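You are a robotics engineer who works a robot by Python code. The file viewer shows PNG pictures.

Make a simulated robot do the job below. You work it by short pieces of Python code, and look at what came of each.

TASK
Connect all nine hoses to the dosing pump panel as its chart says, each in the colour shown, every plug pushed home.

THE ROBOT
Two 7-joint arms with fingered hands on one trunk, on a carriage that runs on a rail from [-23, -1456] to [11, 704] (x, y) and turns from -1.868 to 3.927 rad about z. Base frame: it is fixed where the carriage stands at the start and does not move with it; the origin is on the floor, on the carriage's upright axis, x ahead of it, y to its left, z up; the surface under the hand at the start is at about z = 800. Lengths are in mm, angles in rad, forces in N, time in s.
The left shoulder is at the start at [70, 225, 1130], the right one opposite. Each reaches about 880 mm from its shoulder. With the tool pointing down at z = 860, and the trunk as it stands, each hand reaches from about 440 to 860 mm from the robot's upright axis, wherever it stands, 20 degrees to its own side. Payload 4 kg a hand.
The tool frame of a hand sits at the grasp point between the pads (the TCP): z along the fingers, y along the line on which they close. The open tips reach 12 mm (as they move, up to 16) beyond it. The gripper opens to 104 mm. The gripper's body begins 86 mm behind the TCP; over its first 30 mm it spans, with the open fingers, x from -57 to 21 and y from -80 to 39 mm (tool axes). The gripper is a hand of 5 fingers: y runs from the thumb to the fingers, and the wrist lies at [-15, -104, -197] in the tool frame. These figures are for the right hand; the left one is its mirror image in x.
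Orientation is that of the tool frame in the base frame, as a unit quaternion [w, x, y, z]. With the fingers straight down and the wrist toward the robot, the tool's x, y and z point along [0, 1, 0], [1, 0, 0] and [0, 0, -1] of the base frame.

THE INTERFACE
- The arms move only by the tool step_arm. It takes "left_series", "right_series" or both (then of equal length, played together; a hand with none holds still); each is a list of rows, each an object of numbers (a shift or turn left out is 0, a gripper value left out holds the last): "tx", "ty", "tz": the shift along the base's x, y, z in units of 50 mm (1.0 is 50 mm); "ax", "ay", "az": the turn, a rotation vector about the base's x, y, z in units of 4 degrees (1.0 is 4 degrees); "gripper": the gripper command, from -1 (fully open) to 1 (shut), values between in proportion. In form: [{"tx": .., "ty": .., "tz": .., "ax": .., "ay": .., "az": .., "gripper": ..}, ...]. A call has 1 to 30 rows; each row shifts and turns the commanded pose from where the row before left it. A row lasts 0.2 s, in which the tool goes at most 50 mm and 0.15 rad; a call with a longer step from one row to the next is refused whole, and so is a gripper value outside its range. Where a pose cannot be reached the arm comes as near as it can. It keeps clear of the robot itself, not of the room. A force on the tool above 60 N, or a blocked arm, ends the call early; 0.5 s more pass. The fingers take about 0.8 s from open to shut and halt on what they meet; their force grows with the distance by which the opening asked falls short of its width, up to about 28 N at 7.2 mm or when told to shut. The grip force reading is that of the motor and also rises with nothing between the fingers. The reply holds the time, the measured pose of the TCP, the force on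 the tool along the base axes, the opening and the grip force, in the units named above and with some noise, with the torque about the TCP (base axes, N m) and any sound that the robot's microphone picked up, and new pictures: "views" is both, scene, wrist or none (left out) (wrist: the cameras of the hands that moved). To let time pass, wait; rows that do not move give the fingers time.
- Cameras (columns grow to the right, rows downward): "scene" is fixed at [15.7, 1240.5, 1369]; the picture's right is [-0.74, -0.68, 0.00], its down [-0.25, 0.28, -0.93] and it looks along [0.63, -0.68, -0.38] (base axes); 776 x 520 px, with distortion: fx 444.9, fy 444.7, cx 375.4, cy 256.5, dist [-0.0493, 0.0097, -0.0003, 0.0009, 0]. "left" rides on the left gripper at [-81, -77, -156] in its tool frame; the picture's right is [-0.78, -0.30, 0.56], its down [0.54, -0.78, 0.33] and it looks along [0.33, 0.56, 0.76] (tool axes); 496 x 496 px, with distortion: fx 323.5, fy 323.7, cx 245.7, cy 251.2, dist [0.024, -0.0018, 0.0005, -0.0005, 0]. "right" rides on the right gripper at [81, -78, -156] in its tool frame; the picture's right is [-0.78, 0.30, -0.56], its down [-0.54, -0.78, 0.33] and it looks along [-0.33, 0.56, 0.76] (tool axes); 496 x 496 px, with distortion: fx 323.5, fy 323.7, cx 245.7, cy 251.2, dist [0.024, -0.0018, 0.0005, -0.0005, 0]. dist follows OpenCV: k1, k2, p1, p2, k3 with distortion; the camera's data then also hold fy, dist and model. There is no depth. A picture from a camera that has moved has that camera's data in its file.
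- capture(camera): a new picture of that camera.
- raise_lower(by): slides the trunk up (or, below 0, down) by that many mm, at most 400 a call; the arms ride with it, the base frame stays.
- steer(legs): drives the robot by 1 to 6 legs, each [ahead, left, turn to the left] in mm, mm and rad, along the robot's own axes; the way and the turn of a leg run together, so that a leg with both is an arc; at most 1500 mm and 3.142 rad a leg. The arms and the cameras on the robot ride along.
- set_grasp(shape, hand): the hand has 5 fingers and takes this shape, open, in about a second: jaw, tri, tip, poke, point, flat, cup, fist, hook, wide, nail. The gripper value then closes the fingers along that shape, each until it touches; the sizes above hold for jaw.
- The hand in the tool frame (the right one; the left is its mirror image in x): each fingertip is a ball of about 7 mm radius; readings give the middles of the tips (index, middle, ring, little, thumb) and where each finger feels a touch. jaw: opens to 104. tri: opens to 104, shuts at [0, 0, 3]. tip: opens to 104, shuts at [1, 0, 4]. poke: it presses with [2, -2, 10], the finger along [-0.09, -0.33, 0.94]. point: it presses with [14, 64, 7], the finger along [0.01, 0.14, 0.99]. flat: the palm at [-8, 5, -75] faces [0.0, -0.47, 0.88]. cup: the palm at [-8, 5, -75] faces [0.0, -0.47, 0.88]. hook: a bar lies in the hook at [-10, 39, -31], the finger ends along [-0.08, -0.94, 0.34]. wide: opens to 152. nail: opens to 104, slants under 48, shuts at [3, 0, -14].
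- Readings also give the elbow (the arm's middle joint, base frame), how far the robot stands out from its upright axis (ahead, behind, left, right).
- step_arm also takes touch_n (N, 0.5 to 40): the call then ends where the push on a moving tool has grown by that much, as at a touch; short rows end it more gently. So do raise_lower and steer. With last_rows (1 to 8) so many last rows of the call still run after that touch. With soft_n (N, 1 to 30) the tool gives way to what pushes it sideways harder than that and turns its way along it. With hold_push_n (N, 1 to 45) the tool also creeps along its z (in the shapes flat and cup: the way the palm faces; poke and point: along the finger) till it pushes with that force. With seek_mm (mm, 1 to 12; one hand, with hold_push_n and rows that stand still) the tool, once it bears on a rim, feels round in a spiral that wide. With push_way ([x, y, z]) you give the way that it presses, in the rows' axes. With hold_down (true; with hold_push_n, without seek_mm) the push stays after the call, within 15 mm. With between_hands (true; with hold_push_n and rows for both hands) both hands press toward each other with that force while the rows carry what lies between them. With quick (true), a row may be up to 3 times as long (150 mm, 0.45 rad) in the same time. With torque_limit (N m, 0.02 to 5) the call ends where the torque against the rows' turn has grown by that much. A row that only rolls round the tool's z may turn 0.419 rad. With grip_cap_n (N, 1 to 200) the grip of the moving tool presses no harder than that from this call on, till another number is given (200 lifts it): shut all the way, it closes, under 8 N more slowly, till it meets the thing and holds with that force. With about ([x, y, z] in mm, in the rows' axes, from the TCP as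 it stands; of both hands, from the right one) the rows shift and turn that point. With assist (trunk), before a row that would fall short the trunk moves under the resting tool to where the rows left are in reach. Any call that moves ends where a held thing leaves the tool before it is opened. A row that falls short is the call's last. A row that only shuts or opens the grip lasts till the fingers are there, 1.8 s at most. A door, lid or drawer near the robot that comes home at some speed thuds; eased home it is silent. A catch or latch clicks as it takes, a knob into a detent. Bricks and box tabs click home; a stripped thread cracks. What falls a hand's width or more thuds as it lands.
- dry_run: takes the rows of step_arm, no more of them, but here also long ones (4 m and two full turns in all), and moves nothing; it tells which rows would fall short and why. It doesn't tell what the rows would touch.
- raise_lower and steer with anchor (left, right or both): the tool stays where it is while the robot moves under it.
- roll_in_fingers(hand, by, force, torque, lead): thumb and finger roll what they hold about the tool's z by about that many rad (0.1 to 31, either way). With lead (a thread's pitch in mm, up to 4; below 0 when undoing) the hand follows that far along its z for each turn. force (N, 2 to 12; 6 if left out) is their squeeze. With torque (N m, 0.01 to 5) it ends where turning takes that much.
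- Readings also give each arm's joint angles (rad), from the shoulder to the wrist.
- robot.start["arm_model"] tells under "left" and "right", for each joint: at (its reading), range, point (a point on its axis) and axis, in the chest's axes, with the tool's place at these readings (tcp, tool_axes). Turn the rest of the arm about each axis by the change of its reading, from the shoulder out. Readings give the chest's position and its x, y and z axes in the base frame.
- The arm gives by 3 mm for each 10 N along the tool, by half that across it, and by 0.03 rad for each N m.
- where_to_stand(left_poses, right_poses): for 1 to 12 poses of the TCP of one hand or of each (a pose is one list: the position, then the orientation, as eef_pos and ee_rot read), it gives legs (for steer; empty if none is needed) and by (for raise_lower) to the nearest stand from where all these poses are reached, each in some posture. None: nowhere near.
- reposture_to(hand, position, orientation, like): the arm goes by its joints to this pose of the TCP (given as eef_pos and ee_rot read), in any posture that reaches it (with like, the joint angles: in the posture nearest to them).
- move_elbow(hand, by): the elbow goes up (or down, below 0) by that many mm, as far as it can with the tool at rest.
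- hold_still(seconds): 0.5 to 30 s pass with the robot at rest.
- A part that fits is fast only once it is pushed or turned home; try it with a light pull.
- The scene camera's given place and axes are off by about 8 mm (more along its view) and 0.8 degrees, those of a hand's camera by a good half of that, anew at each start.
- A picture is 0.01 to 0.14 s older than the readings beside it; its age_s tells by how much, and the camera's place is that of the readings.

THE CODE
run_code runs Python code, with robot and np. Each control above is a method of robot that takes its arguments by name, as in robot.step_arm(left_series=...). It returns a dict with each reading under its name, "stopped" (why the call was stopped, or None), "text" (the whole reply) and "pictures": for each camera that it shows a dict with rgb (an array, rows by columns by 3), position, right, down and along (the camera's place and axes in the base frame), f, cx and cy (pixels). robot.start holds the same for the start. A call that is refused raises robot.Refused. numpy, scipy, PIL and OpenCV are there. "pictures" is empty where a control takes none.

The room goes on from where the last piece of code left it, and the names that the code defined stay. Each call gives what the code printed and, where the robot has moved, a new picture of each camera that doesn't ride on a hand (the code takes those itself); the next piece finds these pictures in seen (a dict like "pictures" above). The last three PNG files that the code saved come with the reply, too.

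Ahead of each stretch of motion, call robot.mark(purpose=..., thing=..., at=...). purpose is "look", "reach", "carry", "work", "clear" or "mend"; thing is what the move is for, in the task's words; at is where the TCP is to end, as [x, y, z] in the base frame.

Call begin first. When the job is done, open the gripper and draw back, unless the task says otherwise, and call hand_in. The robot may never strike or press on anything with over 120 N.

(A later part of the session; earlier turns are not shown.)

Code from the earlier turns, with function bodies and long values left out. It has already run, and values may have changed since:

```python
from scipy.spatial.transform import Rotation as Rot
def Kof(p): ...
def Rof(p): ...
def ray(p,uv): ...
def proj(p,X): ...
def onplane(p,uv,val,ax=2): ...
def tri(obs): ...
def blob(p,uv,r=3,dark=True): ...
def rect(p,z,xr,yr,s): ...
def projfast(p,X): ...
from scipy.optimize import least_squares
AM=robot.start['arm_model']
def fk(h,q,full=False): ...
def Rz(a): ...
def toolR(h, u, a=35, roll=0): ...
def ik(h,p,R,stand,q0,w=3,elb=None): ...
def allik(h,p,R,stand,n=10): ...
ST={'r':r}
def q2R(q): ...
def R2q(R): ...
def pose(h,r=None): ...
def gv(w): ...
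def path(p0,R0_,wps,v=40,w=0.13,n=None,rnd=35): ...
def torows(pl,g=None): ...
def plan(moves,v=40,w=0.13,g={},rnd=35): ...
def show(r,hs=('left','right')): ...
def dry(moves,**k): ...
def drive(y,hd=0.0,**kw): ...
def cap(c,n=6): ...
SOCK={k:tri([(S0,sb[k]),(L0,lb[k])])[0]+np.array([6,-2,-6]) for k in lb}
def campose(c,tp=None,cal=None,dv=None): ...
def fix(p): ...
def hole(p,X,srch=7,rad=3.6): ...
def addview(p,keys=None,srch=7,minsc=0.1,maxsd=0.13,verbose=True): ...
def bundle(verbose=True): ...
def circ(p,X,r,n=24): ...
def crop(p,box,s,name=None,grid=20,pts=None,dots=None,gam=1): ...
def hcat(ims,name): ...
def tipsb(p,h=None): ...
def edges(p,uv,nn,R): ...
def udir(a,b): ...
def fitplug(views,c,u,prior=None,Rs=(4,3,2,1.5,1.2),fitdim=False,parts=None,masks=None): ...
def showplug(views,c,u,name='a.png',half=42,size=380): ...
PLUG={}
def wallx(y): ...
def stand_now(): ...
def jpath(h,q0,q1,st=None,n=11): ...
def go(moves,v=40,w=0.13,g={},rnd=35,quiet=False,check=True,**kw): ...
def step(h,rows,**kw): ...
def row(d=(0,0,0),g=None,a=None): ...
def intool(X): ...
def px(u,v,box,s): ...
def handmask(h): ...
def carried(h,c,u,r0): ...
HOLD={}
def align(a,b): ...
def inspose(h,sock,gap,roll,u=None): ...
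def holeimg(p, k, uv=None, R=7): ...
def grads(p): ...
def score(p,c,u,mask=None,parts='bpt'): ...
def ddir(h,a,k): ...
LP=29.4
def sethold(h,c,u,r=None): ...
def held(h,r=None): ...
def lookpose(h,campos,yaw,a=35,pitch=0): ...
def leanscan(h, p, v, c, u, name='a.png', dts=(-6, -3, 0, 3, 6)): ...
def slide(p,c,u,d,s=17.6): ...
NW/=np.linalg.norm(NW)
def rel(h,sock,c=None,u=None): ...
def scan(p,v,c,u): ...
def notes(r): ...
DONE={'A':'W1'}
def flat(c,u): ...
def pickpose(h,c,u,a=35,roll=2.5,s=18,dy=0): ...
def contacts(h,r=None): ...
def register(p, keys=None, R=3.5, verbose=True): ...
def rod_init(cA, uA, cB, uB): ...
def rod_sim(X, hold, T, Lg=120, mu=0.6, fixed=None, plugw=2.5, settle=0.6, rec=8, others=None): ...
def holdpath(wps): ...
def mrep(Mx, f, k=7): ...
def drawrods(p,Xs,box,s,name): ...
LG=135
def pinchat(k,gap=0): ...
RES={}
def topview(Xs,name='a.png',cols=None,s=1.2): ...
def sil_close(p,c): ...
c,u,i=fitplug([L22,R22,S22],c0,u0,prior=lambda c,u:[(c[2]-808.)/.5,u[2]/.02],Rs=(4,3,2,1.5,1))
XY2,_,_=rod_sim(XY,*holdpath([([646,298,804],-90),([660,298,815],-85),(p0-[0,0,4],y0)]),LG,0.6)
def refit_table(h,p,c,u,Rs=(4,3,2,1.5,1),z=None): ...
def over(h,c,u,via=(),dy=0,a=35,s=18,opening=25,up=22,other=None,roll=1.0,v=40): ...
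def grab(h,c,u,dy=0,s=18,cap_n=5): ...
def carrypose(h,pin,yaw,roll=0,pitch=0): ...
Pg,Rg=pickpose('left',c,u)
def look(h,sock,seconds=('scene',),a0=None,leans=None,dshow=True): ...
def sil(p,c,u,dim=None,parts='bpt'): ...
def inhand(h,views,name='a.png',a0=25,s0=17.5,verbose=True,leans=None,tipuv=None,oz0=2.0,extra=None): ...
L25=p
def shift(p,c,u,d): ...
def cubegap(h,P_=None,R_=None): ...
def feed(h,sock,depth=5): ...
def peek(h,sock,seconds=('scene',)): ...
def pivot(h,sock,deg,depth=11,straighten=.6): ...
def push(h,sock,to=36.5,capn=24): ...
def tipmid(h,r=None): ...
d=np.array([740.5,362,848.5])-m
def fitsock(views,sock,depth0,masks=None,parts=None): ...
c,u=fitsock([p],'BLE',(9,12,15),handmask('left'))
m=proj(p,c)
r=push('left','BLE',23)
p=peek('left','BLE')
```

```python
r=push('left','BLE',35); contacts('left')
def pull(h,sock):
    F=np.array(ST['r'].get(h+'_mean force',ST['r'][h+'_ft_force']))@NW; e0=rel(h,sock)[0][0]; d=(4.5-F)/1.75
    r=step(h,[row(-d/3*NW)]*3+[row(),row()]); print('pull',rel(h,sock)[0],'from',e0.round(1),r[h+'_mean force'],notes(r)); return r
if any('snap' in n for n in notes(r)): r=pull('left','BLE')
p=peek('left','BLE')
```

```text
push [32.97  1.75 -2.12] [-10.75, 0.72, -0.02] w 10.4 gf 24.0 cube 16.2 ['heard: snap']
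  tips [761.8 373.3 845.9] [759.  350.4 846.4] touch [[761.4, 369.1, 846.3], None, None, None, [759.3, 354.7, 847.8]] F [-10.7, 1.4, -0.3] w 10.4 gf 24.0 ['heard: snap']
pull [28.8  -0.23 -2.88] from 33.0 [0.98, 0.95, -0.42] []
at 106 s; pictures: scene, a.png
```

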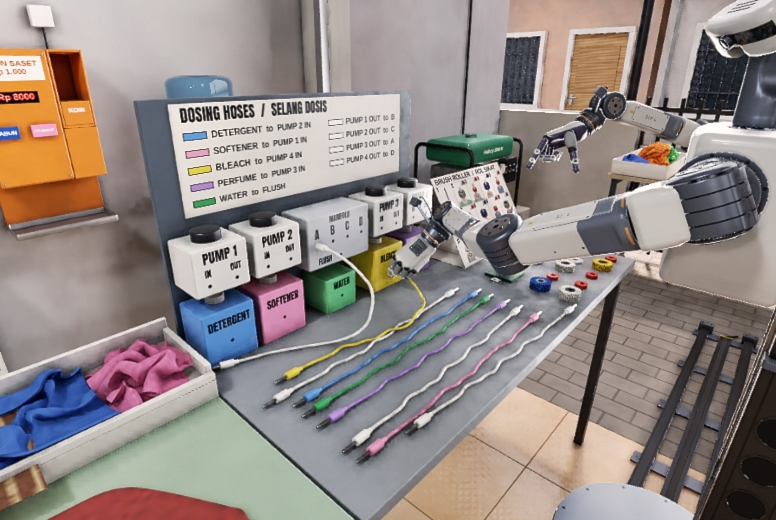

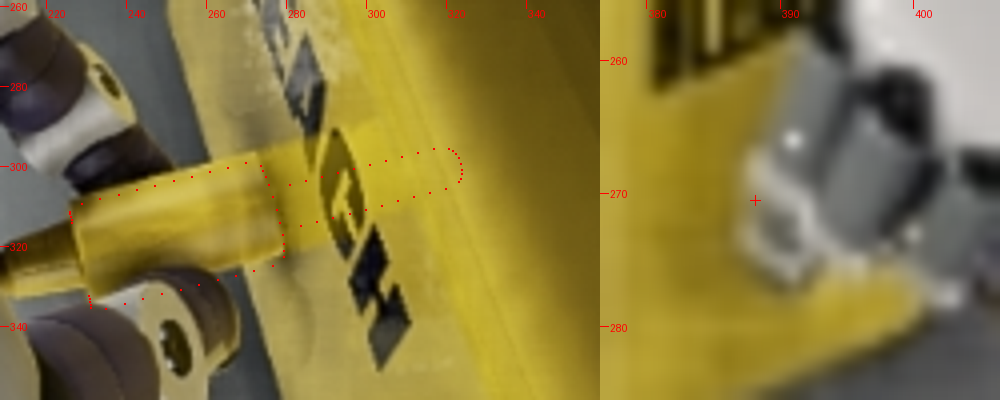

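```python
r=step('left',[row(-3*NW),row(),row()]); print(rel('left','BLE')[0],r['left_mean force'],notes(r))
assert r['left_mean force'][0]>3
DONE['BLE']='YEL'
by=ST['r']['robot x, y, heading'][1]
Pk,Rk=lookpose('left',[335,by+330,1075],-25,35,22); print(Pk); allik('left',Pk,Rk,stand_now())
t,Rc=campose('left',(Pk+[5,400,0],Rk)); v=dict(L25);v['position']=t;v['right'],v['down'],v['along']=Rc; print(proj(v,[SOCK[k] for k in ('P4O','P4I','P3O','FL','WAT','P2I','SOF','DET','P1I')]).round().tolist())
P_,R_=pose('left')
robot.mark(purpose="clear",thing="yellow hose plug in BLEACH",at=Pk.round().tolist())
r=step('left',[row(2.5*NW,g=27),row(g=27)])
wp=[(P_+[-15,0,25],None),(P_+[-90,-5,70],None),([520,400,950],Rot.from_matrix([R_,Rk]).mean().as_matrix()),(Pk,Rk)]
dry({'left':wp})
```

```text
[28.81 -0.6  -0.69] [8.19, -0.83, -3.09] []
[449.09 508.08 942.29]
    [ 0.67  1.52 -1.15  2.02 -0.28  0.38  2.04] m 0.50 elb [ 103.  820. 1178.] wr [ 362.  687. 1045.]
    [2.02 0.15 2.56 2.02 1.77 1.61 0.76] m 0.00 elb [ 383.  544. 1331.] wr [ 362.  687. 1045.]
    [-0.75  1.88  0.05  2.02  0.68  0.45  1.21] m 0.41 elb [ 160.  805. 1264.] wr [ 362.  687. 1045.]
[[385.0, 64.0], [370.0, 68.0], [349.0, 75.0], [277.0, 116.0], [281.0, 176.0], [171.0, 125.0], [206.0, 205.0], [132.0, 237.0], [73.0, 152.0]]
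21 rows: every row is in reach
left fingertips at the last pose, as now bent (base frame): [[467.0, 497.0, 947.0], [449.0, 547.0, 972.0], [455.0, 563.0, 967.0], [460.0, 575.0, 966.0], [430.0, 514.0, 932.0]]
at 108 s; pictures: scene
```

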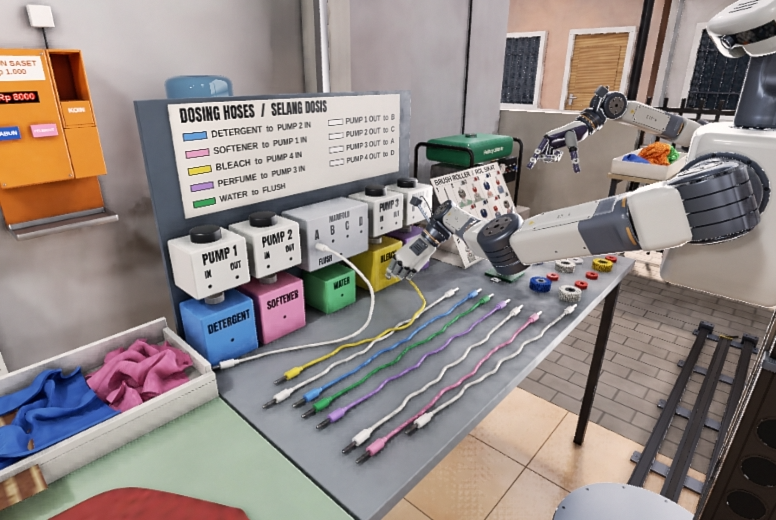

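```python
Pk,Rk=lookpose('left',[340,by+370,1070],-25,35,22)
wp=[(P_+[-15,0,25],None),(P_+[-90,-5,70],None),([520,410,945],Rot.from_matrix([R_,Rk]).mean().as_matrix()),(Pk,Rk)]
r=go({'left':wp},rnd=20)
L26=register(cap('left',6));S26=fix(cap('scene',8));R26=register(cap('right',6))
hcat([crop(L26,(0,0,496,496),1.4,None,50),crop(R26,(0,0,496,496),1.4,None,50)],'a.png')
rect(S26,806,(450,820),(500,1000),2).save('b.png')
```

```text
left [455.4 547.7 935.4] F [-0.5  0.3  0.4] w 30.0 gf 0.2 q [ 0.54  1.54 -1.04  1.9  -0.17  0.51  1.92] elb [  98.  820. 1185.]
  | left joints allow a turn about the tool's z of: [5.585, -0.349]
  err [ 1.31 -0.38 -1.89] 0.29
  reg left {'B': [0.1, -0.0], 'C': [-0.0, 0.0], 'D': [-0.0, -0.0], 'FL': [0.0, -0.1], 'P3I': [0.0, -0.0], 'P3O': [0.0, 0.0], 'P4I': [-0.1, -0.0], 'P4O': [-0.1, 0.0], 'PER': [-0.0, -0.1]} [-0.37  0.4  -0.19  0.29  0.46 -0.16]
  reg right {'B': [0.0, -0.0], 'C': [0.0, 0.0], 'D': [-0.0, -0.0], 'FL': [-0.0, 0.0], 'P3I': [-0.0, 0.1], 'P3O': [-0.0, -0.0], 'P4I': [-0.0, 0.0], 'P4O': [0.2, 0.2], 'WAT': [-0.1, 0.0], 'PER': [0.0, 0.0], 'P1I': [0.1, 0.1], 'P1O': [0.1, -0.0], 'P2I': [-0.1, -0.2], 'P2O': [-0.0, -0.1]} [ 0.19  0.51  0.55  1.65 -2.25  2.89]
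at 113 s; pictures: scene, a.png, b.png
```

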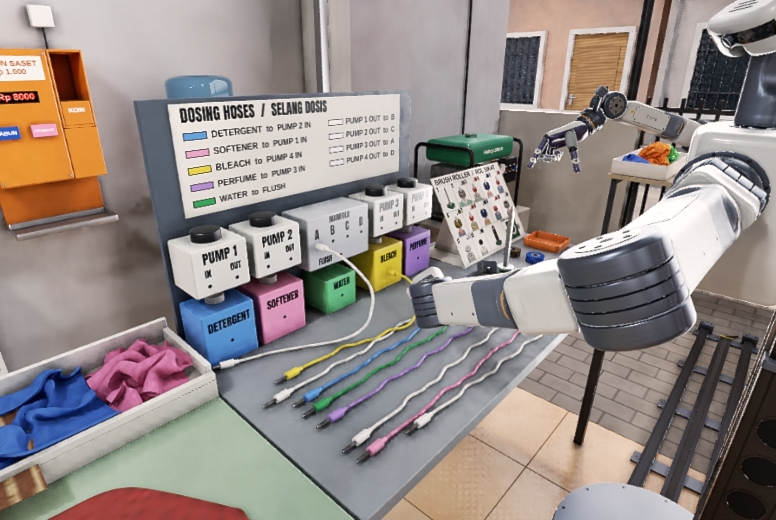

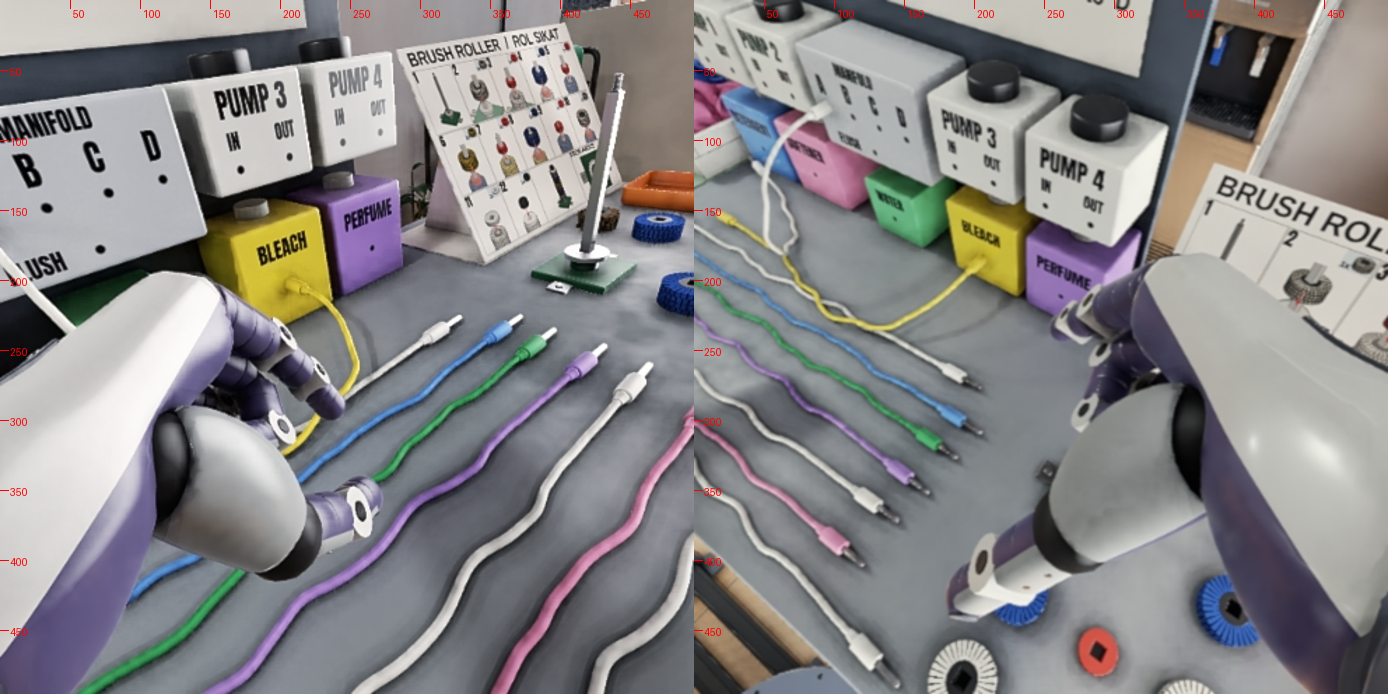

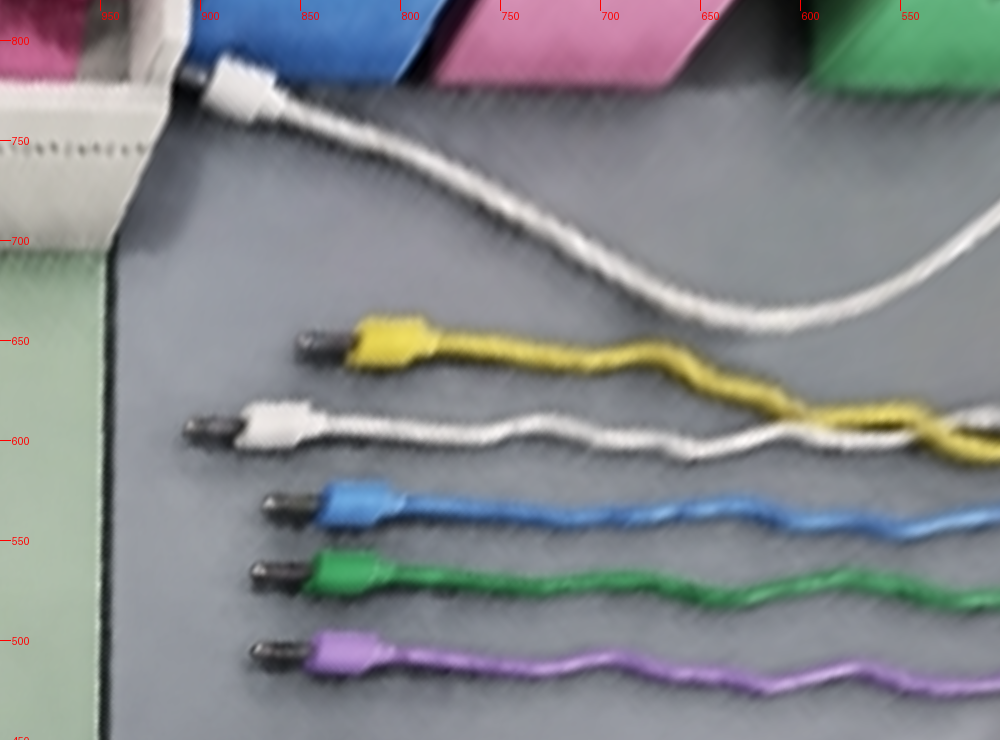

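```python
f,T=holdpath([(PLUG['YELr'][0]-18*PLUG['YELr'][1],-72.5),([675,300,838],-72),([655,245,875],-65),([635,280,895],-40),([655,345,870],-12),(pinchat('BLE',45),0),(pinchat('BLE'),0)])
XYb,_,_=rod_sim(XY2,f,T,LG,0.6); XYb=XYb[::-1].copy(); print(XYb[0],XYb[2])
FX=(SOCK['BLE'],NW); p0=[648,812,804]
cases={'a':[(p0,90),([665,800,840],90),([600,760,930],70),([520,600,1010],30),([540,420,1020],5),([620,280,1000],0),(pinchat('P4I',45),0)],
'b':[(p0,90),([665,800,840],90),([620,760,960],70),([620,600,1080],30),([640,420,1070],5),([670,280,1000],0),(pinchat('P4I',45),0)],
'c':[(p0,90),([665,800,840],90),([570,740,930],95),([500,600,1020],70),([520,420,1060],35),([620,280,1020],5),(pinchat('P4I',45),0)],
'd':[(p0,90),([665,800,840],90),([600,760,930],80),([560,620,1040],45),([590,420,1080],10),([660,280,1020],0),(pinchat('P4I',45),0)]}
for k,w in cases.items():
    f,T=holdpath(w); X,Mx,o=rod_sim(XYb,f,T,LG,0.6,fixed=FX); RES[k]=X; print(k,*mrep(Mx,f,9))
topview([RES[k] for k in cases])
```

```text
[668.48 835.36 803.91] [650.83 799.88 803.93]
a yaw max 11.3 end 7.6 | pitch max 39.2 end -19.2 [-10.  -5.   4.   9.   5.   1.   2.   7.   8.] [-18. -30. -33. -38. -34. -28. -22. -19. -19.]
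b yaw max 11.5 end 9.4 | pitch max 36.6 end -17.9 [-12.  -5.  -2.   1.  -2.  -2.   1.   8.   9.] [-18. -30. -36. -37. -34. -30. -21. -19. -18.]
c yaw max 16.0 end 7.7 | pitch max 39.1 end -19.1 [-13. -14. -12.  -3.   1.   1.   2.   2.   8.] [-18. -27. -31. -34. -36. -37. -27. -16. -19.]
d yaw max 12.1 end 9.8 | pitch max 35.9 end -17.7 [-11.  -9.  -2.   0.   0.   0.   2.  10.  10.] [-18. -29. -35. -36. -35. -34. -26. -20. -18.]
at 113 s; pictures: a.png
```

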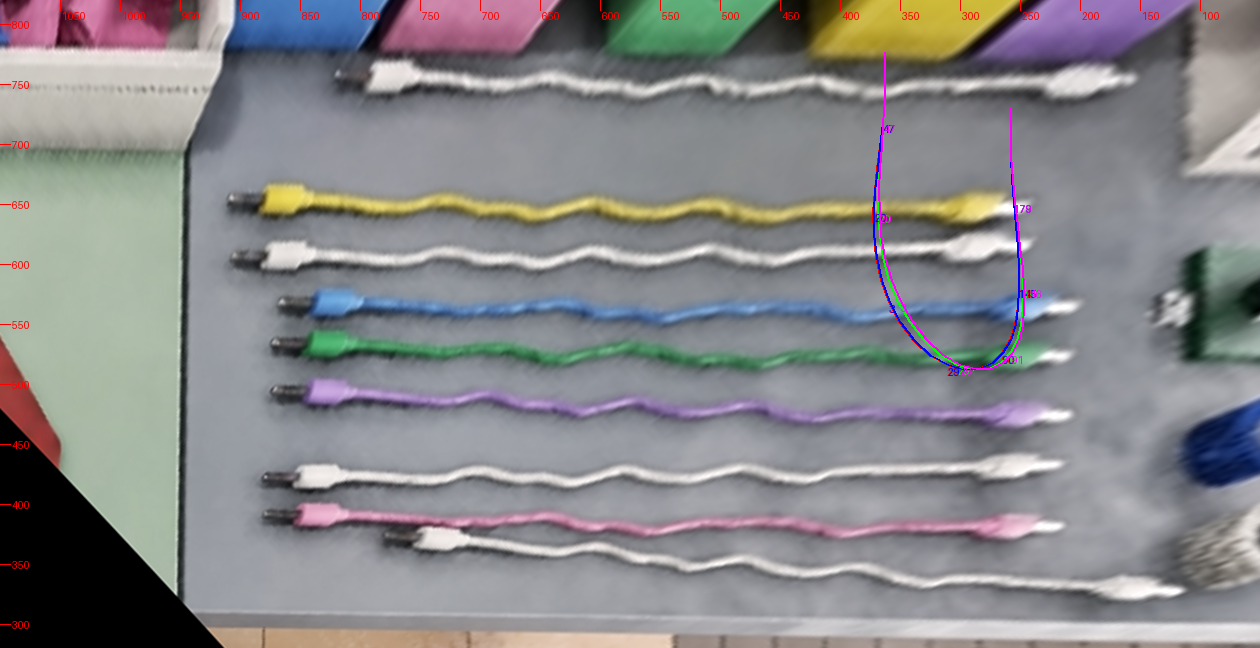

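```python
robot.mark(purpose="clear",thing="left arm out of the way",at=Pk.round().tolist())
r=robot.move_elbow(hand='left',by=-270);ST['r']=r;show(r,['left'])
assert r['left_elbow'][2]<1020
c,u,i=fitplug([S26],np.array([648,822,808.]),[0,1,0],prior=lambda c,u:[(c[2]-808.)/.1,u[2]/.01],Rs=(5,3,2,1.5)); print(c,u,i); PLUG['YELl']=(c,u)
robot.mark(purpose="reach",thing="yellow hose, left plug",at=(c-18*u).round().tolist())
r=drive(650); print(r['stands out'])
r=robot.set_grasp(shape='nail',hand='right');ST['r']=r
Rg=toolR('right',[u[0],u[1],0],25,0); Pg=c-18*u+[14,0,0]-Rg@np.array([0,0,3.5])
dry({'right':[([590,700,980],Rg),(Pg+[0,0,25],Rg)]})
S27=fix(cap('scene',4));R27=register(cap('right',6));L27=register(cap('left',6))
hcat([crop(L27,(0,0,496,496),1.4,None,50),crop(R27,(0,0,496,496),1.4,None,50)],'a.png')
```

```text
left [455.4 547.4 935.3] F [ 0.   0.3 -0.7] w 30.0 gf 0.0 q [ 0.54  1.54 -1.04  1.9  -0.17  0.51  1.92] elb [  98.  820. 1185.]
  | left hand out of reach, approached as far as the arm can: row 1
Traceback (most recent call last):
  File "code67", line 4, in <module>
    assert r['left_elbow'][2]<1020
           ^^^^^^^^^^^^^^^^^^^^^^^
AssertionError
at 116 s; pictures: scene
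```

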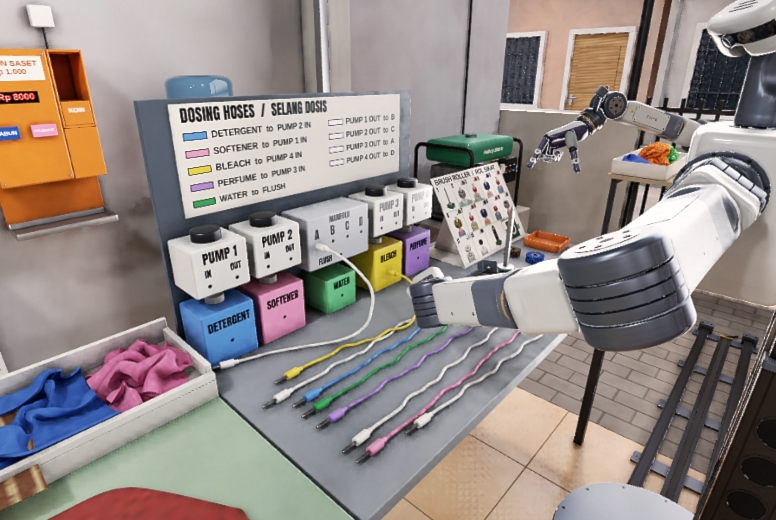

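```python
def ik_elb(h,p,R,stand,q0,elb):
    by,hd,cz=stand; C=Rz(hd); c=np.array([5,by,cz]); pc=C.T@(np.array(p)-c); Rc=C.T@R; ec=C.T@(np.array(elb,float)-c); rg=np.array(AM[h]['range'])
    def f(q):
        P,Q,pt=fk(h,q,True); return np.r_[P-pc,200*Rot.from_matrix(Q@Rc.T).as_rotvec(),0.02*(pt[3]-ec)]
    s=least_squares(f,np.clip(q0,rg[:,0]+1e-3,rg[:,1]-1e-3),bounds=(rg[:,0],rg[:,1])); return s.x,np.linalg.norm(s.fun[:6]),fk(h,s.x,True)[2][3]@C.T+c
q0=np.array(ST['r']['left_joint angles'])
for e in ([80,720,950],[100,620,900]):
  for qi in ([0.1,0.8,-0.5,1.9,-1.2,0.6,2.6],[0.1,0.8,-0.5,1.9,1.2,-0.8,0.5]):
    q1,er,el=ik_elb('left',Pk,Rk,stand_now(),np.array(qi),e); print(q1,round(er,2),el.round())
q1,er,el=ik_elb('left',Pk,Rk,stand_now(),np.array([0.1,0.8,-0.5,1.9,1.2,-0.8,0.5]),[80,680,920]); jpath('left',q0,q1,n=7)
```

```text
[-0.14  0.73  0.32  1.91 -1.4   1.18  2.76] 0.01 [ 60. 712. 952.]
[-0.14  0.73  0.32  1.91  1.74 -1.18 -0.38] 0.01 [ 60. 712. 952.]
[ 0.03  0.4   0.51  1.91 -1.65  1.55  2.77] 0.0 [102. 623. 894.]
[ 0.03  0.4   0.51  1.91  1.49 -1.55 -0.37] 0.0 [102. 623. 894.]
  tcp [454. 550. 936.] wr [ 367.  728. 1038.] elb [  97.  820. 1185.]
  tcp [549. 534. 979.] wr [ 401.  688. 1046.] elb [ 120.  813. 1138.]
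  tcp [604. 548. 996.] wr [ 421.  661. 1057.] elb [ 132.  797. 1090.]
  tcp [615. 565. 980.] wr [ 428.  653. 1066.] elb [ 133.  775. 1041.]
  tcp [587. 567. 951.] wr [ 423.  664. 1069.] elb [123. 748. 995.]
  tcp [529. 556. 934.] wr [ 404.  691. 1061.] elb [102. 714. 955.]
  tcp [454. 548. 937.] wr [ 367.  727. 1040.] elb [ 74. 675. 922.]
at 116 s; pictures: none, as the robot has not moved
```

```python
r=robot.reposture_to(hand='left',position=Pk.tolist(),orientation=R2q(Rk),like=q1.tolist());ST['r']=r;show(r,['left']); QLPARK=q1
assert r['left_elbow'][2]<1020
c,u,i=fitplug([S26],np.array([648,822,808.]),[0,1,0],prior=lambda c,u:[(c[2]-808.)/.1,u[2]/.01],Rs=(5,3,2,1.5)); print(c,u,i); PLUG['YELl']=(c,u)
robot.mark(purpose="reach",thing="yellow hose, left plug",at=(c-18*u).round().tolist())
r=drive(650); print(r['stands out'])
r=robot.set_grasp(shape='nail',hand='right');ST['r']=r
Rg=toolR('right',[u[0],u[1],0],25,0); Pg=c-18*u+[14,0,0]-Rg@np.array([0,0,3.5])
dry({'right':[([590,700,980],Rg),(Pg+[0,0,25],Rg)]})
S27=fix(cap('scene',4));R27=register(cap('right',6));L27=register(cap('left',6))
hcat([crop(L27,(0,0,496,496),1.4,None,50),crop(R27,(0,0,496,496),1.4,None,50)],'a.png')
```

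```text
left [454.  546.8 936.6] F [-0.1  0.   0.8] w 29.5 gf 0.1 q [-0.11  0.64  0.37  1.91  1.67 -1.27 -0.38] elb [ 68. 691. 935.]
[647.63 823.   808.  ] [0.03 1.   0.  ] {'rms': [0.26], 'n': [49], 'dim': array([], dtype=float64)}
[[5.601574074074073, 393.1, 0.0]] [11.0, 649.4, 0.01]
[522.0, 228.0, 532.0, 2329.0]
14 rows: every row is in reach
right fingertips at the last pose, as now bent (base frame): [[719.0, 803.0, 836.0], [657.0, 776.0, 876.0], [652.0, 758.0, 876.0], [651.0, 745.0, 877.0], [601.0, 807.0, 835.0]]
  reg right {'B': [-0.0, 0.0], 'C': [-0.1, 0.0], 'FL': [0.0, 0.1], 'P3O': [0.1, 0.0], 'DET': [-0.1, -0.1], 'SOF': [0.1, -0.1], 'P1I': [0.1, 0.1], 'P1O': [0.1, -0.0], 'P2I': [-0.1, -0.0], 'P2O': [-0.0, 0.1]} [ 0.24  0.49  0.35  0.94 -0.96  2.24]
  reg left {'B': [-0.1, 0.1], 'C': [-0.1, 0.0], 'FL': [-0.0, 0.1], 'SOF': [0.1, -0.1], 'WAT': [-0.0, -0.1], 'PER': [-0.1, 0.0], 'P1I': [0.1, -0.1], 'P1O': [0.1, -0.0], 'P2I': [-0.1, -0.1], 'P2O': [-0.0, -0.0]} [-0.44  0.48 -0.35 -0.16  0.93 -1.25]
at 123 s; pictures: scene, a.png
```

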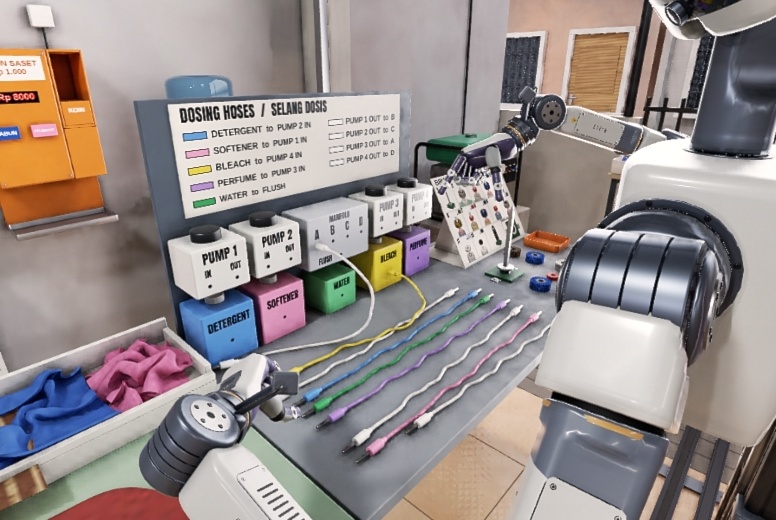

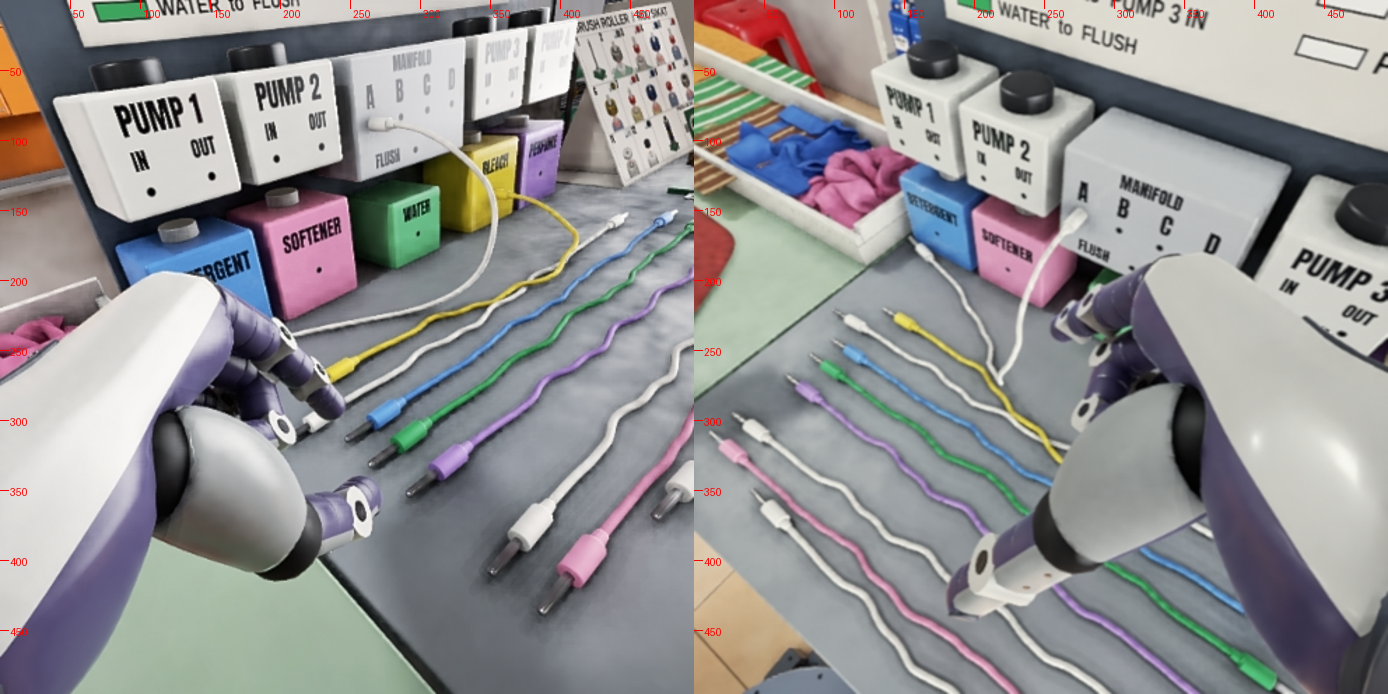

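```python
r=go({'right':[([560,730,1000],Rg),(Pg+[0,0,25],Rg)]},g={'right':47}); print(r['right_fingertips'])
p=register(cap('right',4)); T=tipsb(p); print(T[[0,4]])
c,u,i=refit_table('right',p,c,u); print(c,u,i); m=proj(p,c-5*u); R28=p
crop(p,(m[0]-110,m[1]-100,m[0]+110,m[1]+100),3.5,'a.png',20,None,np.r_[sil(p,c,u,None,'bptc')[0],circ(p,T[0],7),circ(p,T[4],7)]);
```

```text
right [660.4 803.1 834.2] F [0.2 0.5 0.4] w 46.5 gf 0.0 q [ 1.23  0.03 -1.65  1.11 -2.46  0.8  -1.51] elb [ 400.  439. 1083.]
  | right joints allow a turn about the tool's z of: [0.873, -0.698]
  err [-0.56 -0.43 -1.95] 0.2
[[0.6, 29.0, -13.6], [-8.9, -4.5, -46.7], [-25.0, -6.4, -54.6], [-35.9, -8.0, -61.6], [1.0, -30.7, -13.3]]
  reg right {'DET': [-0.0, 0.5], 'SOF': [0.2, 0.0]} [ 0.74  1.27  0.32  0.66 -0.26  1.11]
[[689.22 796.82 846.71]
 [629.58 799.53 846.75]]
[647.88 823.39 808.  ] [ 0.03  1.   -0.  ] {'rms': [0.45], 'n': [44], 'dim': array([], dtype=float64)}
at 127 s; pictures: scene, a.png
```

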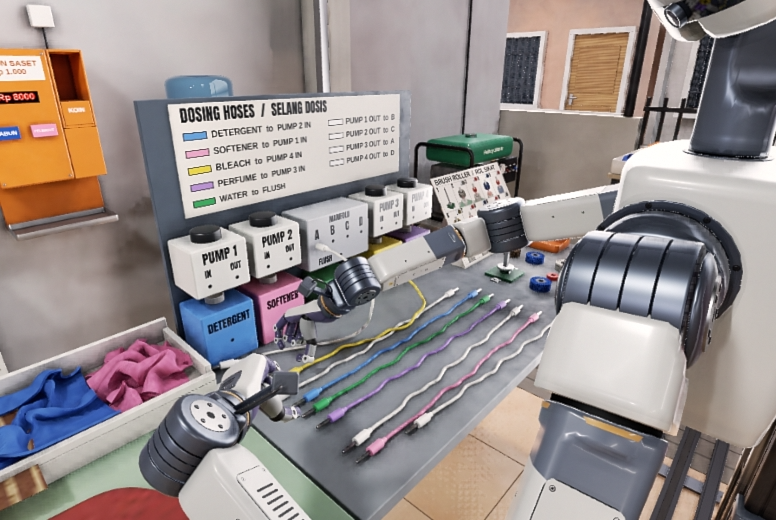

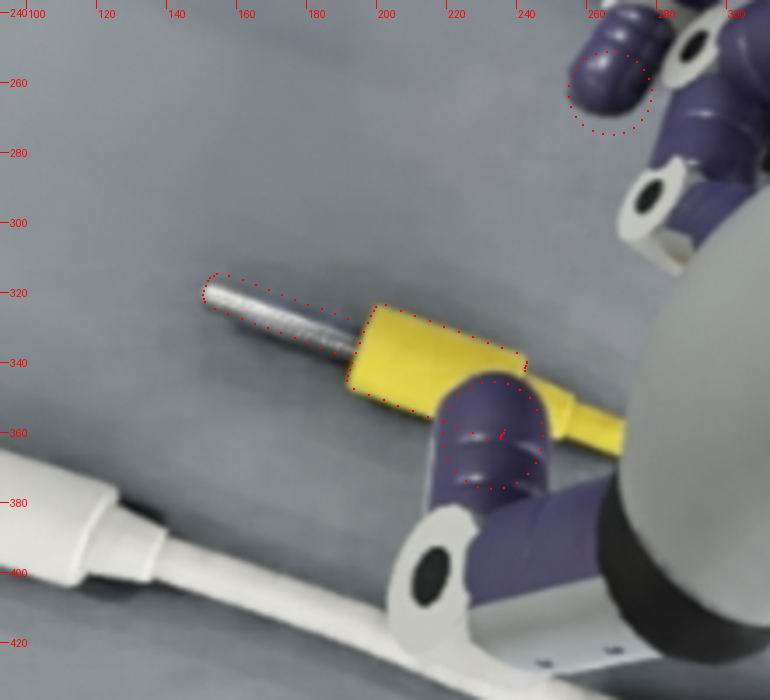

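```python
def scoop(h,c,u,side,D,s=18,opening=30):
    # side -1: thumb lands in the gap and rolls the plug D mm toward the finger side; +1: the index does; D=0: straight down
    r=ST['r'];P_,R_=pose(h); ey=R_[:,1]*[1,1,0];ey/=np.linalg.norm(ey); uh=np.array([u[0],u[1],0]);uh/=np.linalg.norm(uh)
    half=opening/2+6.5; mid0=P_+R_@np.array([(2 if h=='right' else -2),-.7,-14.5]); base=c-s*uh; out=[]
    if D>0:
        o=-side*(half-15.5)   # hand middle when that tip just touches the plug
        wp=[(o-side*0,20),(o-side*1.5,14),(o-side*3.5,9),(o-side*(3.5+D*.5),5.5),(o-side*D,3.5),(o-side*D,2)]
    else: wp=[(0,16),(0,10),(0,5),(0,2.5)]
    pts_=[mid0]+[base+a*ey+[0,0,z] for a,z in wp]
    rows=[row(b-a) for a,b in zip(pts_[:-1],pts_[1:])]; rows[0]['gripper']=gv(opening)
    rows+=[row((0,0,-1.7))]*4
    r=step(h,rows,touch_n=3); contacts(h); return r
def shut(h,cap_n=5):
    r=step(h,[row(g=0),row(g=0)],grip_cap_n=cap_n,hold_push_n=3,push_way=[0,0,-1]); contacts(h); return r
r=step('right',[row((-5,3,-8),g=30),row((-1,2,-4),g=30)]); contacts('right')
r=scoop('right',c,u,-1,15)
p=fix(cap('right',4)); T=tipsb(p); c2,u2,i=refit_table('right',p,c+[15,0,0],u,Rs=(6,4,3,2,1.5,1)); print(c2,u2,i); m=proj(p,c2-5*u2)
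crop(p,(m[0]-110,m[1]-100,m[0]+110,m[1]+100),3.5,'a.png',20,None,np.r_[sil(p,c2,u2,None,'bptc')[0],circ(p,T[0],7),circ(p,T[4],7)]);
```

```text
tips [677.6 804.6 837. ] [630.4 805.3 838.3] touch [None, None, None, None, None] F [0.3, -0.1, -0.2] w 33.3 gf 6.5 []
  tips [690.9 805.1 807.9] [644.4 806.  809.3] touch [None, None, None, None, None] F [-0.4, -0.6, 0.7] w 31.3 gf 0.1 ["stopped in row 10 (right hand): the force on the tool changed by as much as was asked; the commanded pose now lies on the row's line, as far along as the tool got"]
[664.04 822.13 808.01] [0.21 0.98 0.  ] {'rms': [0.55], 'n': [47], 'dim': array([], dtype=float64)}
at 130 s; pictures: scene, a.png
```

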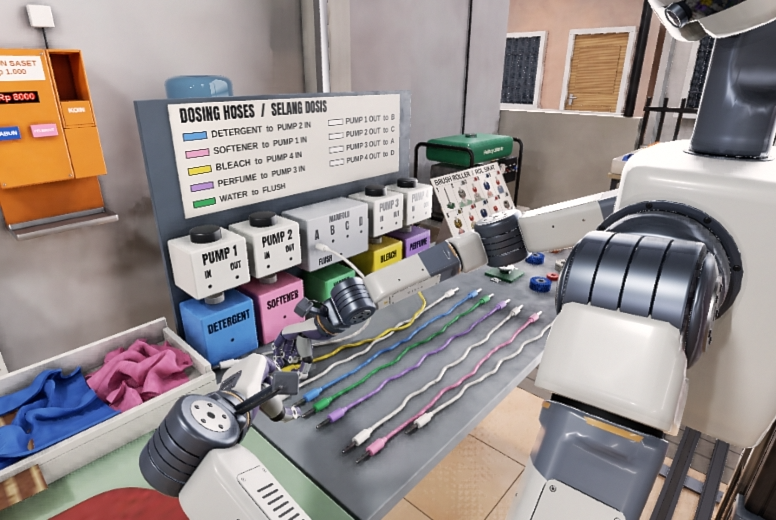

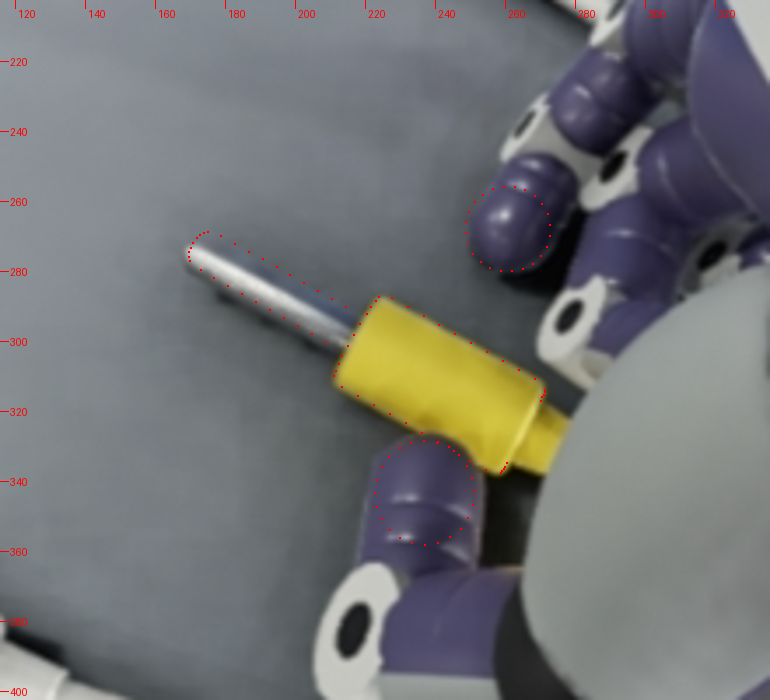

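```python
def recentre(h,c,u,s=18,opening=23,frac=.8):
    P_,R_=pose(h); m=tipmid(h); uh=np.array([u[0],u[1],0]);uh/=np.linalg.norm(uh); ey=R_[:,1]; cur=np.arctan2(ey[1],ey[0]); sg=1 if h=='right' else -1
    want=np.arctan2(uh[1],uh[0])-sg*np.pi/2; dy=(want-cur+np.pi)%(2*np.pi)-np.pi; d=(c-s*uh-m)*[1,1,0]; d=d-(1-frac)*(d@ey)*ey*[1,1,0]
    n=max(2,int(np.ceil(abs(dy)/.09))); pl=[]
    for t in np.linspace(0,1,n+1): Ri=Rz(dy*t)@R_; pl.append((m+d*t+[0,0,.7*min(1,3*t)]-Ri@R_.T@(m-P_),Ri))
    rows=torows(pl); rows[-1]['gripper']=gv(opening); r=step(h,rows); contacts(h); return r
r=recentre('right',c2,u2); r=shut('right')
robot.mark(purpose="carry",thing="yellow hose, plug to PUMP 4 IN",at=[758,256,973])
r=step('right',[row((0,-1,7)),row((-1,-3,8)),row((-2,-4,10),g=0),row((-2,-4,10),g=0)],grip_cap_n=15); contacts('right')
p=fix(cap('right',4)); c,u=inhand('right',[p],a0=22,oz0=1); sethold('right',c,u)
```

```text
tips [678.  800.4 810.1] [648.  805.9 810.5] touch [None, None, None, None, None] F [-0.6, 0.4, -0.7] w 20.8 gf 0.0 []
  tips [673.9 802.4 808.5] [650.5 806.5 810.9] touch [[669.3, 803.6, 807.6], None, None, None, [654.9, 805.9, 810.1]] F [0.3, -0.4, 4.1] w 9.9 gf 4.9 []
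  tips [670.6 793.5 842.1] [645.2 793.5 842.6] touch [[665.7, 794.2, 840.5], None, None, None, [651.0, 795.1, 840.1]] F [0.0, 0.3, -0.2] w 7.2 gf 15.1 []
  alts [(65.6, 17.9, 3.2), (65.4, 17.7, 3.2), (65.4, 17.7, 3.2), (65.4, 17.7, 3.2), (58.3, 21.8, 2.8), (58.0, 22.1, 2.6)]
tip [661.23 838.99 844.91] pitch 7.1 yaw 87.3 | lean,skew,grip,oy,oz [17.85 -8.99 16.35  1.12  3.17]
at 134 s; pictures: scene, a.png
```

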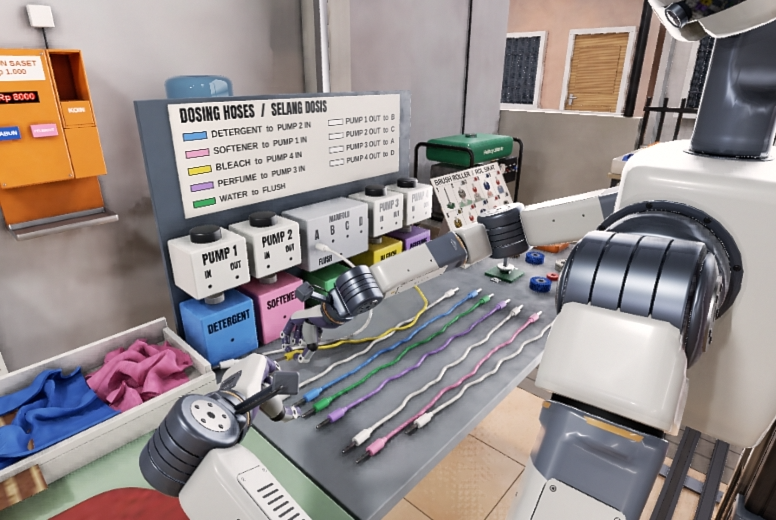

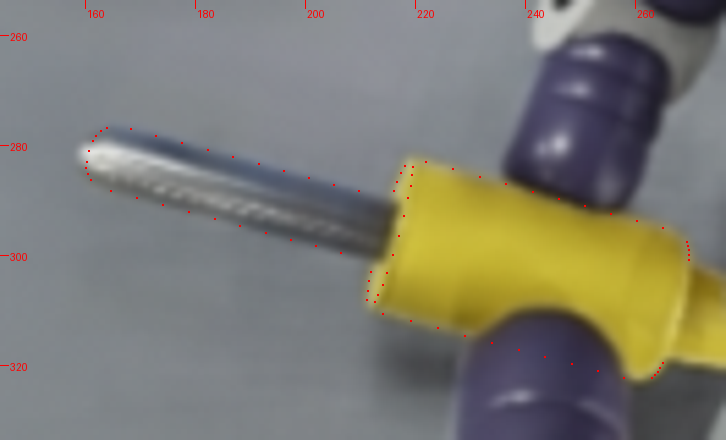

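```python
def pinchinfo(h,r=None):
    r=r or ST['r']; T=np.array(r[h+'_fingertips']); t=r.get(h+'_touch') or [None]*5
    if t[0] is None or t[4] is None: print('  NO PINCH',t); return None
    ut=HOLD[h][1]; e3=np.cross(ut,[0,1,0]); e3*=np.sign(e3[2]); o=[(np.array(t[i])-T[i])@e3 for i in (0,4)]
    print('  pinch: out',np.round(o,1),'tips',T[0],T[4],'w',r[h+'_gripper_width'],'gf',r[h+'_finger_force']); return np.mean(o)
pinchinfo('right')
for k in range(3):
    r=step('right',[row((-4,-4,4)),row((-4,-4,4))]); pinchinfo('right')
p=fix(cap('right',4)); c,u=inhand('right',[p],a0=18,oz0=2); sethold('right',c,u)
```

```text
pinch: out [1.5 2.9] tips [  6.4  10.4 -12.9] [  1.9 -14.4 -15.6] w 7.2 gf 15.1
  pinch: out [1.  2.3] tips [  6.4  10.4 -12.9] [  3.4 -14.8 -14.6] w 7.2 gf 15.1
  pinch: out [0.4 1.6] tips [  6.4  10.4 -12.9] [  4.1 -13.6 -15. ] w 7.1 gf 15.2
  pinch: out [1.2 1.2] tips [  6.4  10.4 -12.9] [  4.1 -13.6 -15. ] w 7.2 gf 15.0
  alts [(78.8, 14.9, 2.4), (78.8, 14.9, 2.4), (78.8, 14.9, 2.4), (78.2, 15.0, 3.2), (78.2, 15.0, 3.0), (77.6, 14.9, 4.2)]
tip [640.45 816.15 871.31] pitch 10.1 yaw 81.1 | lean,skew,grip,oy,oz [14.95 -2.81 16.38  0.46  2.4 ]
at 137 s; pictures: scene, a.png
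```

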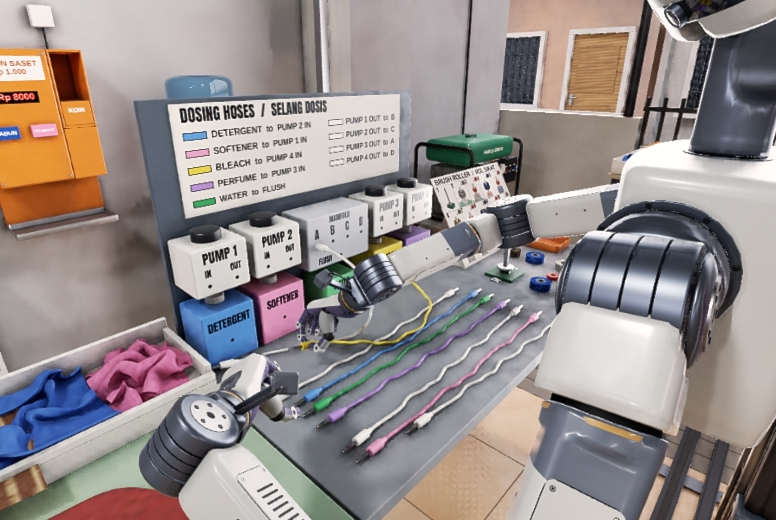

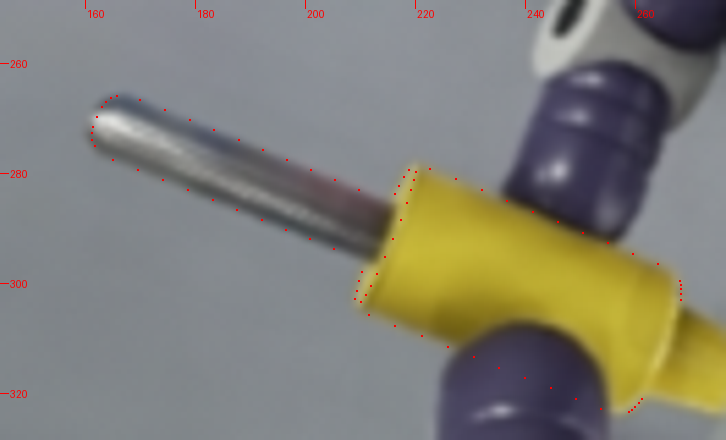

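```python
m=tipmid('right'); p0=[648,812,804]
pre=[(p0,90),([662,804,806],80),([657,793,842],85,5),(m,81,10)]
cases={'a':pre+[([590,735,935],68,28),([525,600,1000],32,35),([545,420,1010],6,22),([625,280,995],0,5),(pinchat('P4I',14),0)],
'b':pre+[([585,735,925],68,30),([520,600,975],35,38),([540,430,990],8,25),([625,280,990],0,6),(pinchat('P4I',14),0)]}
for k,w in cases.items():
    f,T=holdpath(w); X,Mx,o=rod_sim(XYb,f,T,LG,0.6,fixed=FX); RES[k]=X; print(k,*mrep(Mx,f,12))
def cpath(h,w,sock,gap,roll,rolls=None):
    out=[carrypose(h,x[0],x[1],(rolls[i] if rolls else roll*(i+1)/(len(w)+1)),x[2] if len(x)>2 else 0) for i,x in enumerate(w)]
    return out+([inspose(h,sock,gap,roll)] if sock else [])
wp=cpath('right',cases['b'][4:-1],'P4I',14,5); dry({'right':wp})
```

```text
a yaw max 14.4 end 11.1 | pitch max 22.0 end -18.9 [-11.  -9.  -7.  -5.  -2.  -8.  -4.  -1.   0.   6.   5.  11.] [ -9. -11. -11. -10. -10.  -5.  -5.  -9. -17. -15. -14. -19.]
b yaw max 13.5 end 11.1 | pitch max 24.3 end -19.1 [-11.  -9.  -7.  -6.  -6. -12.  -6.   2.   3.   9.   4.  11.] [ -9. -10. -10.  -7.  -5.   3.   4.  -3. -15. -17. -15. -19.]
21 rows: every row is in reach
right fingertips at the last pose, as now bent (base frame): [[715.0, 245.0, 988.0], [690.0, 256.0, 1030.0], [673.0, 259.0, 1032.0], [660.0, 261.0, 1034.0], [714.0, 269.0, 991.0]]
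at 137 s; pictures: scene
```

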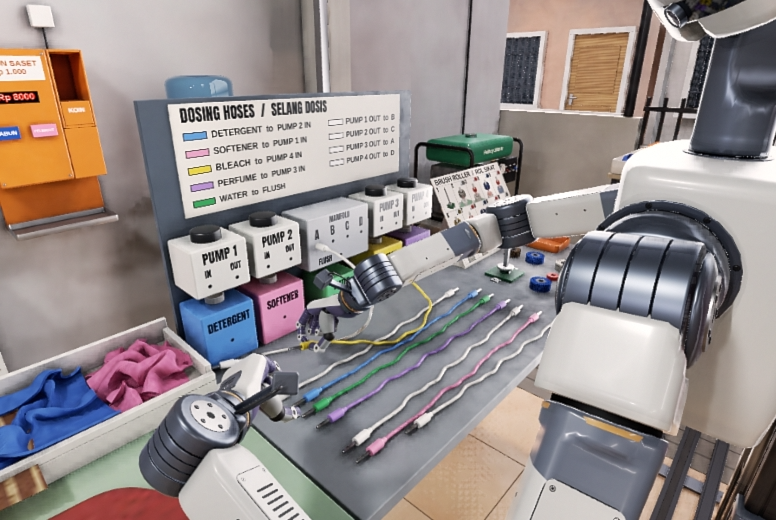

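```python
wp=cpath('right',cases['a'][4:-1],'P4I',14,5)
r=go({'right':wp},v=35,w=0.11); pinchinfo('right')
def look(h,sock,seconds=('scene',),a0=None,oz0=1.5):
    t,ut=HOLD[h]; a=np.degrees(np.arctan2(ut[2],abs(ut[0]))) if a0 is None else a0
    p=register(cap(h,4),R=4,verbose=False); vs=[register(cap(s,12),verbose=False) for s in seconds]
    print('own holes',list(p['ob']),p.get('dv'),[(v['cam'],len(v['ob'])) for v in vs])
    c,u=inhand(h,[p],a0=a-1,s0=17,leans=(a-11,a-6,a-2,a+3),name=None,oz0=oz0); print('rel',*rel(h,sock,c,u))
    ds=[scan(p,v,c,u) for v in vs]; m=proj(p,c+8*u)
    hcat([crop(p,(m[0]-75,m[1]-50,m[0]+75,m[1]+50),4.5,None,20,proj(p,SOCK[sock]),sil(p,c,u,None,p['parts'])[0])]+[leanscan(h,p,v,c,u,None).resize((450,450)) for v in vs],'a.png')
    return p,vs,c,u,ds
p,vs,c,u,ds=look('right','P4I',('scene','left'))
crop(p,(0,0,496,496),1.5,'b.png',50,proj(p,np.array(list(SOCK.values()))));
```

```text
right [714.7 258.3 975.1] F [ 0.2  0.4 -0.1] w 7.2 gf 14.8 q [ 1.7   0.66 -1.93  1.13 -1.96  1.48 -0.88] elb [ 359.  235. 1232.]
  | right_touch: [[4.3, 6.0, -12.6], -, -, -, [4.7, -7.7, -12.7]]
  | right joints allow a turn about the tool's z of: [0.698, -1.571]
  err [1.48 0.71 1.1 ] 0.12
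  pinch: out [-0.4  2.8] tips [  3.3   9.8 -12.5] [  4.7 -13.3 -15.6] w 7.2 gf 14.8
own holes ['P3O'] [ 0.1  -0.7  -0.05  0.04  0.04 -0.45] [('scene', 15), ('left', 10)]
  alts [(83.7, 14.7, 1.8), (83.7, 14.6, 1.8), (83.7, 14.6, 1.8), (83.7, 14.7, 1.8), (83.7, 14.7, 1.8), (83.7, 14.7, 1.8)]
tip [761.13 251.26 987.64] pitch -0.4 yaw -8.2 | lean,skew,grip,oy,oz [14.66  4.5  17.22  0.96  1.78]
rel [-13.3   -5.57   1.15] [-7.32 -0.38]
scan 1.7 [ 5  5  6  7  8  9 12 16 20 23 23 20 17 12 12 15 20]
scan 3.1 [ 8 12 14 14 14 11 10 16 25 36 42 45 44 37 25 15 15]
at 142 s; pictures: scene, a.png, b.png
```

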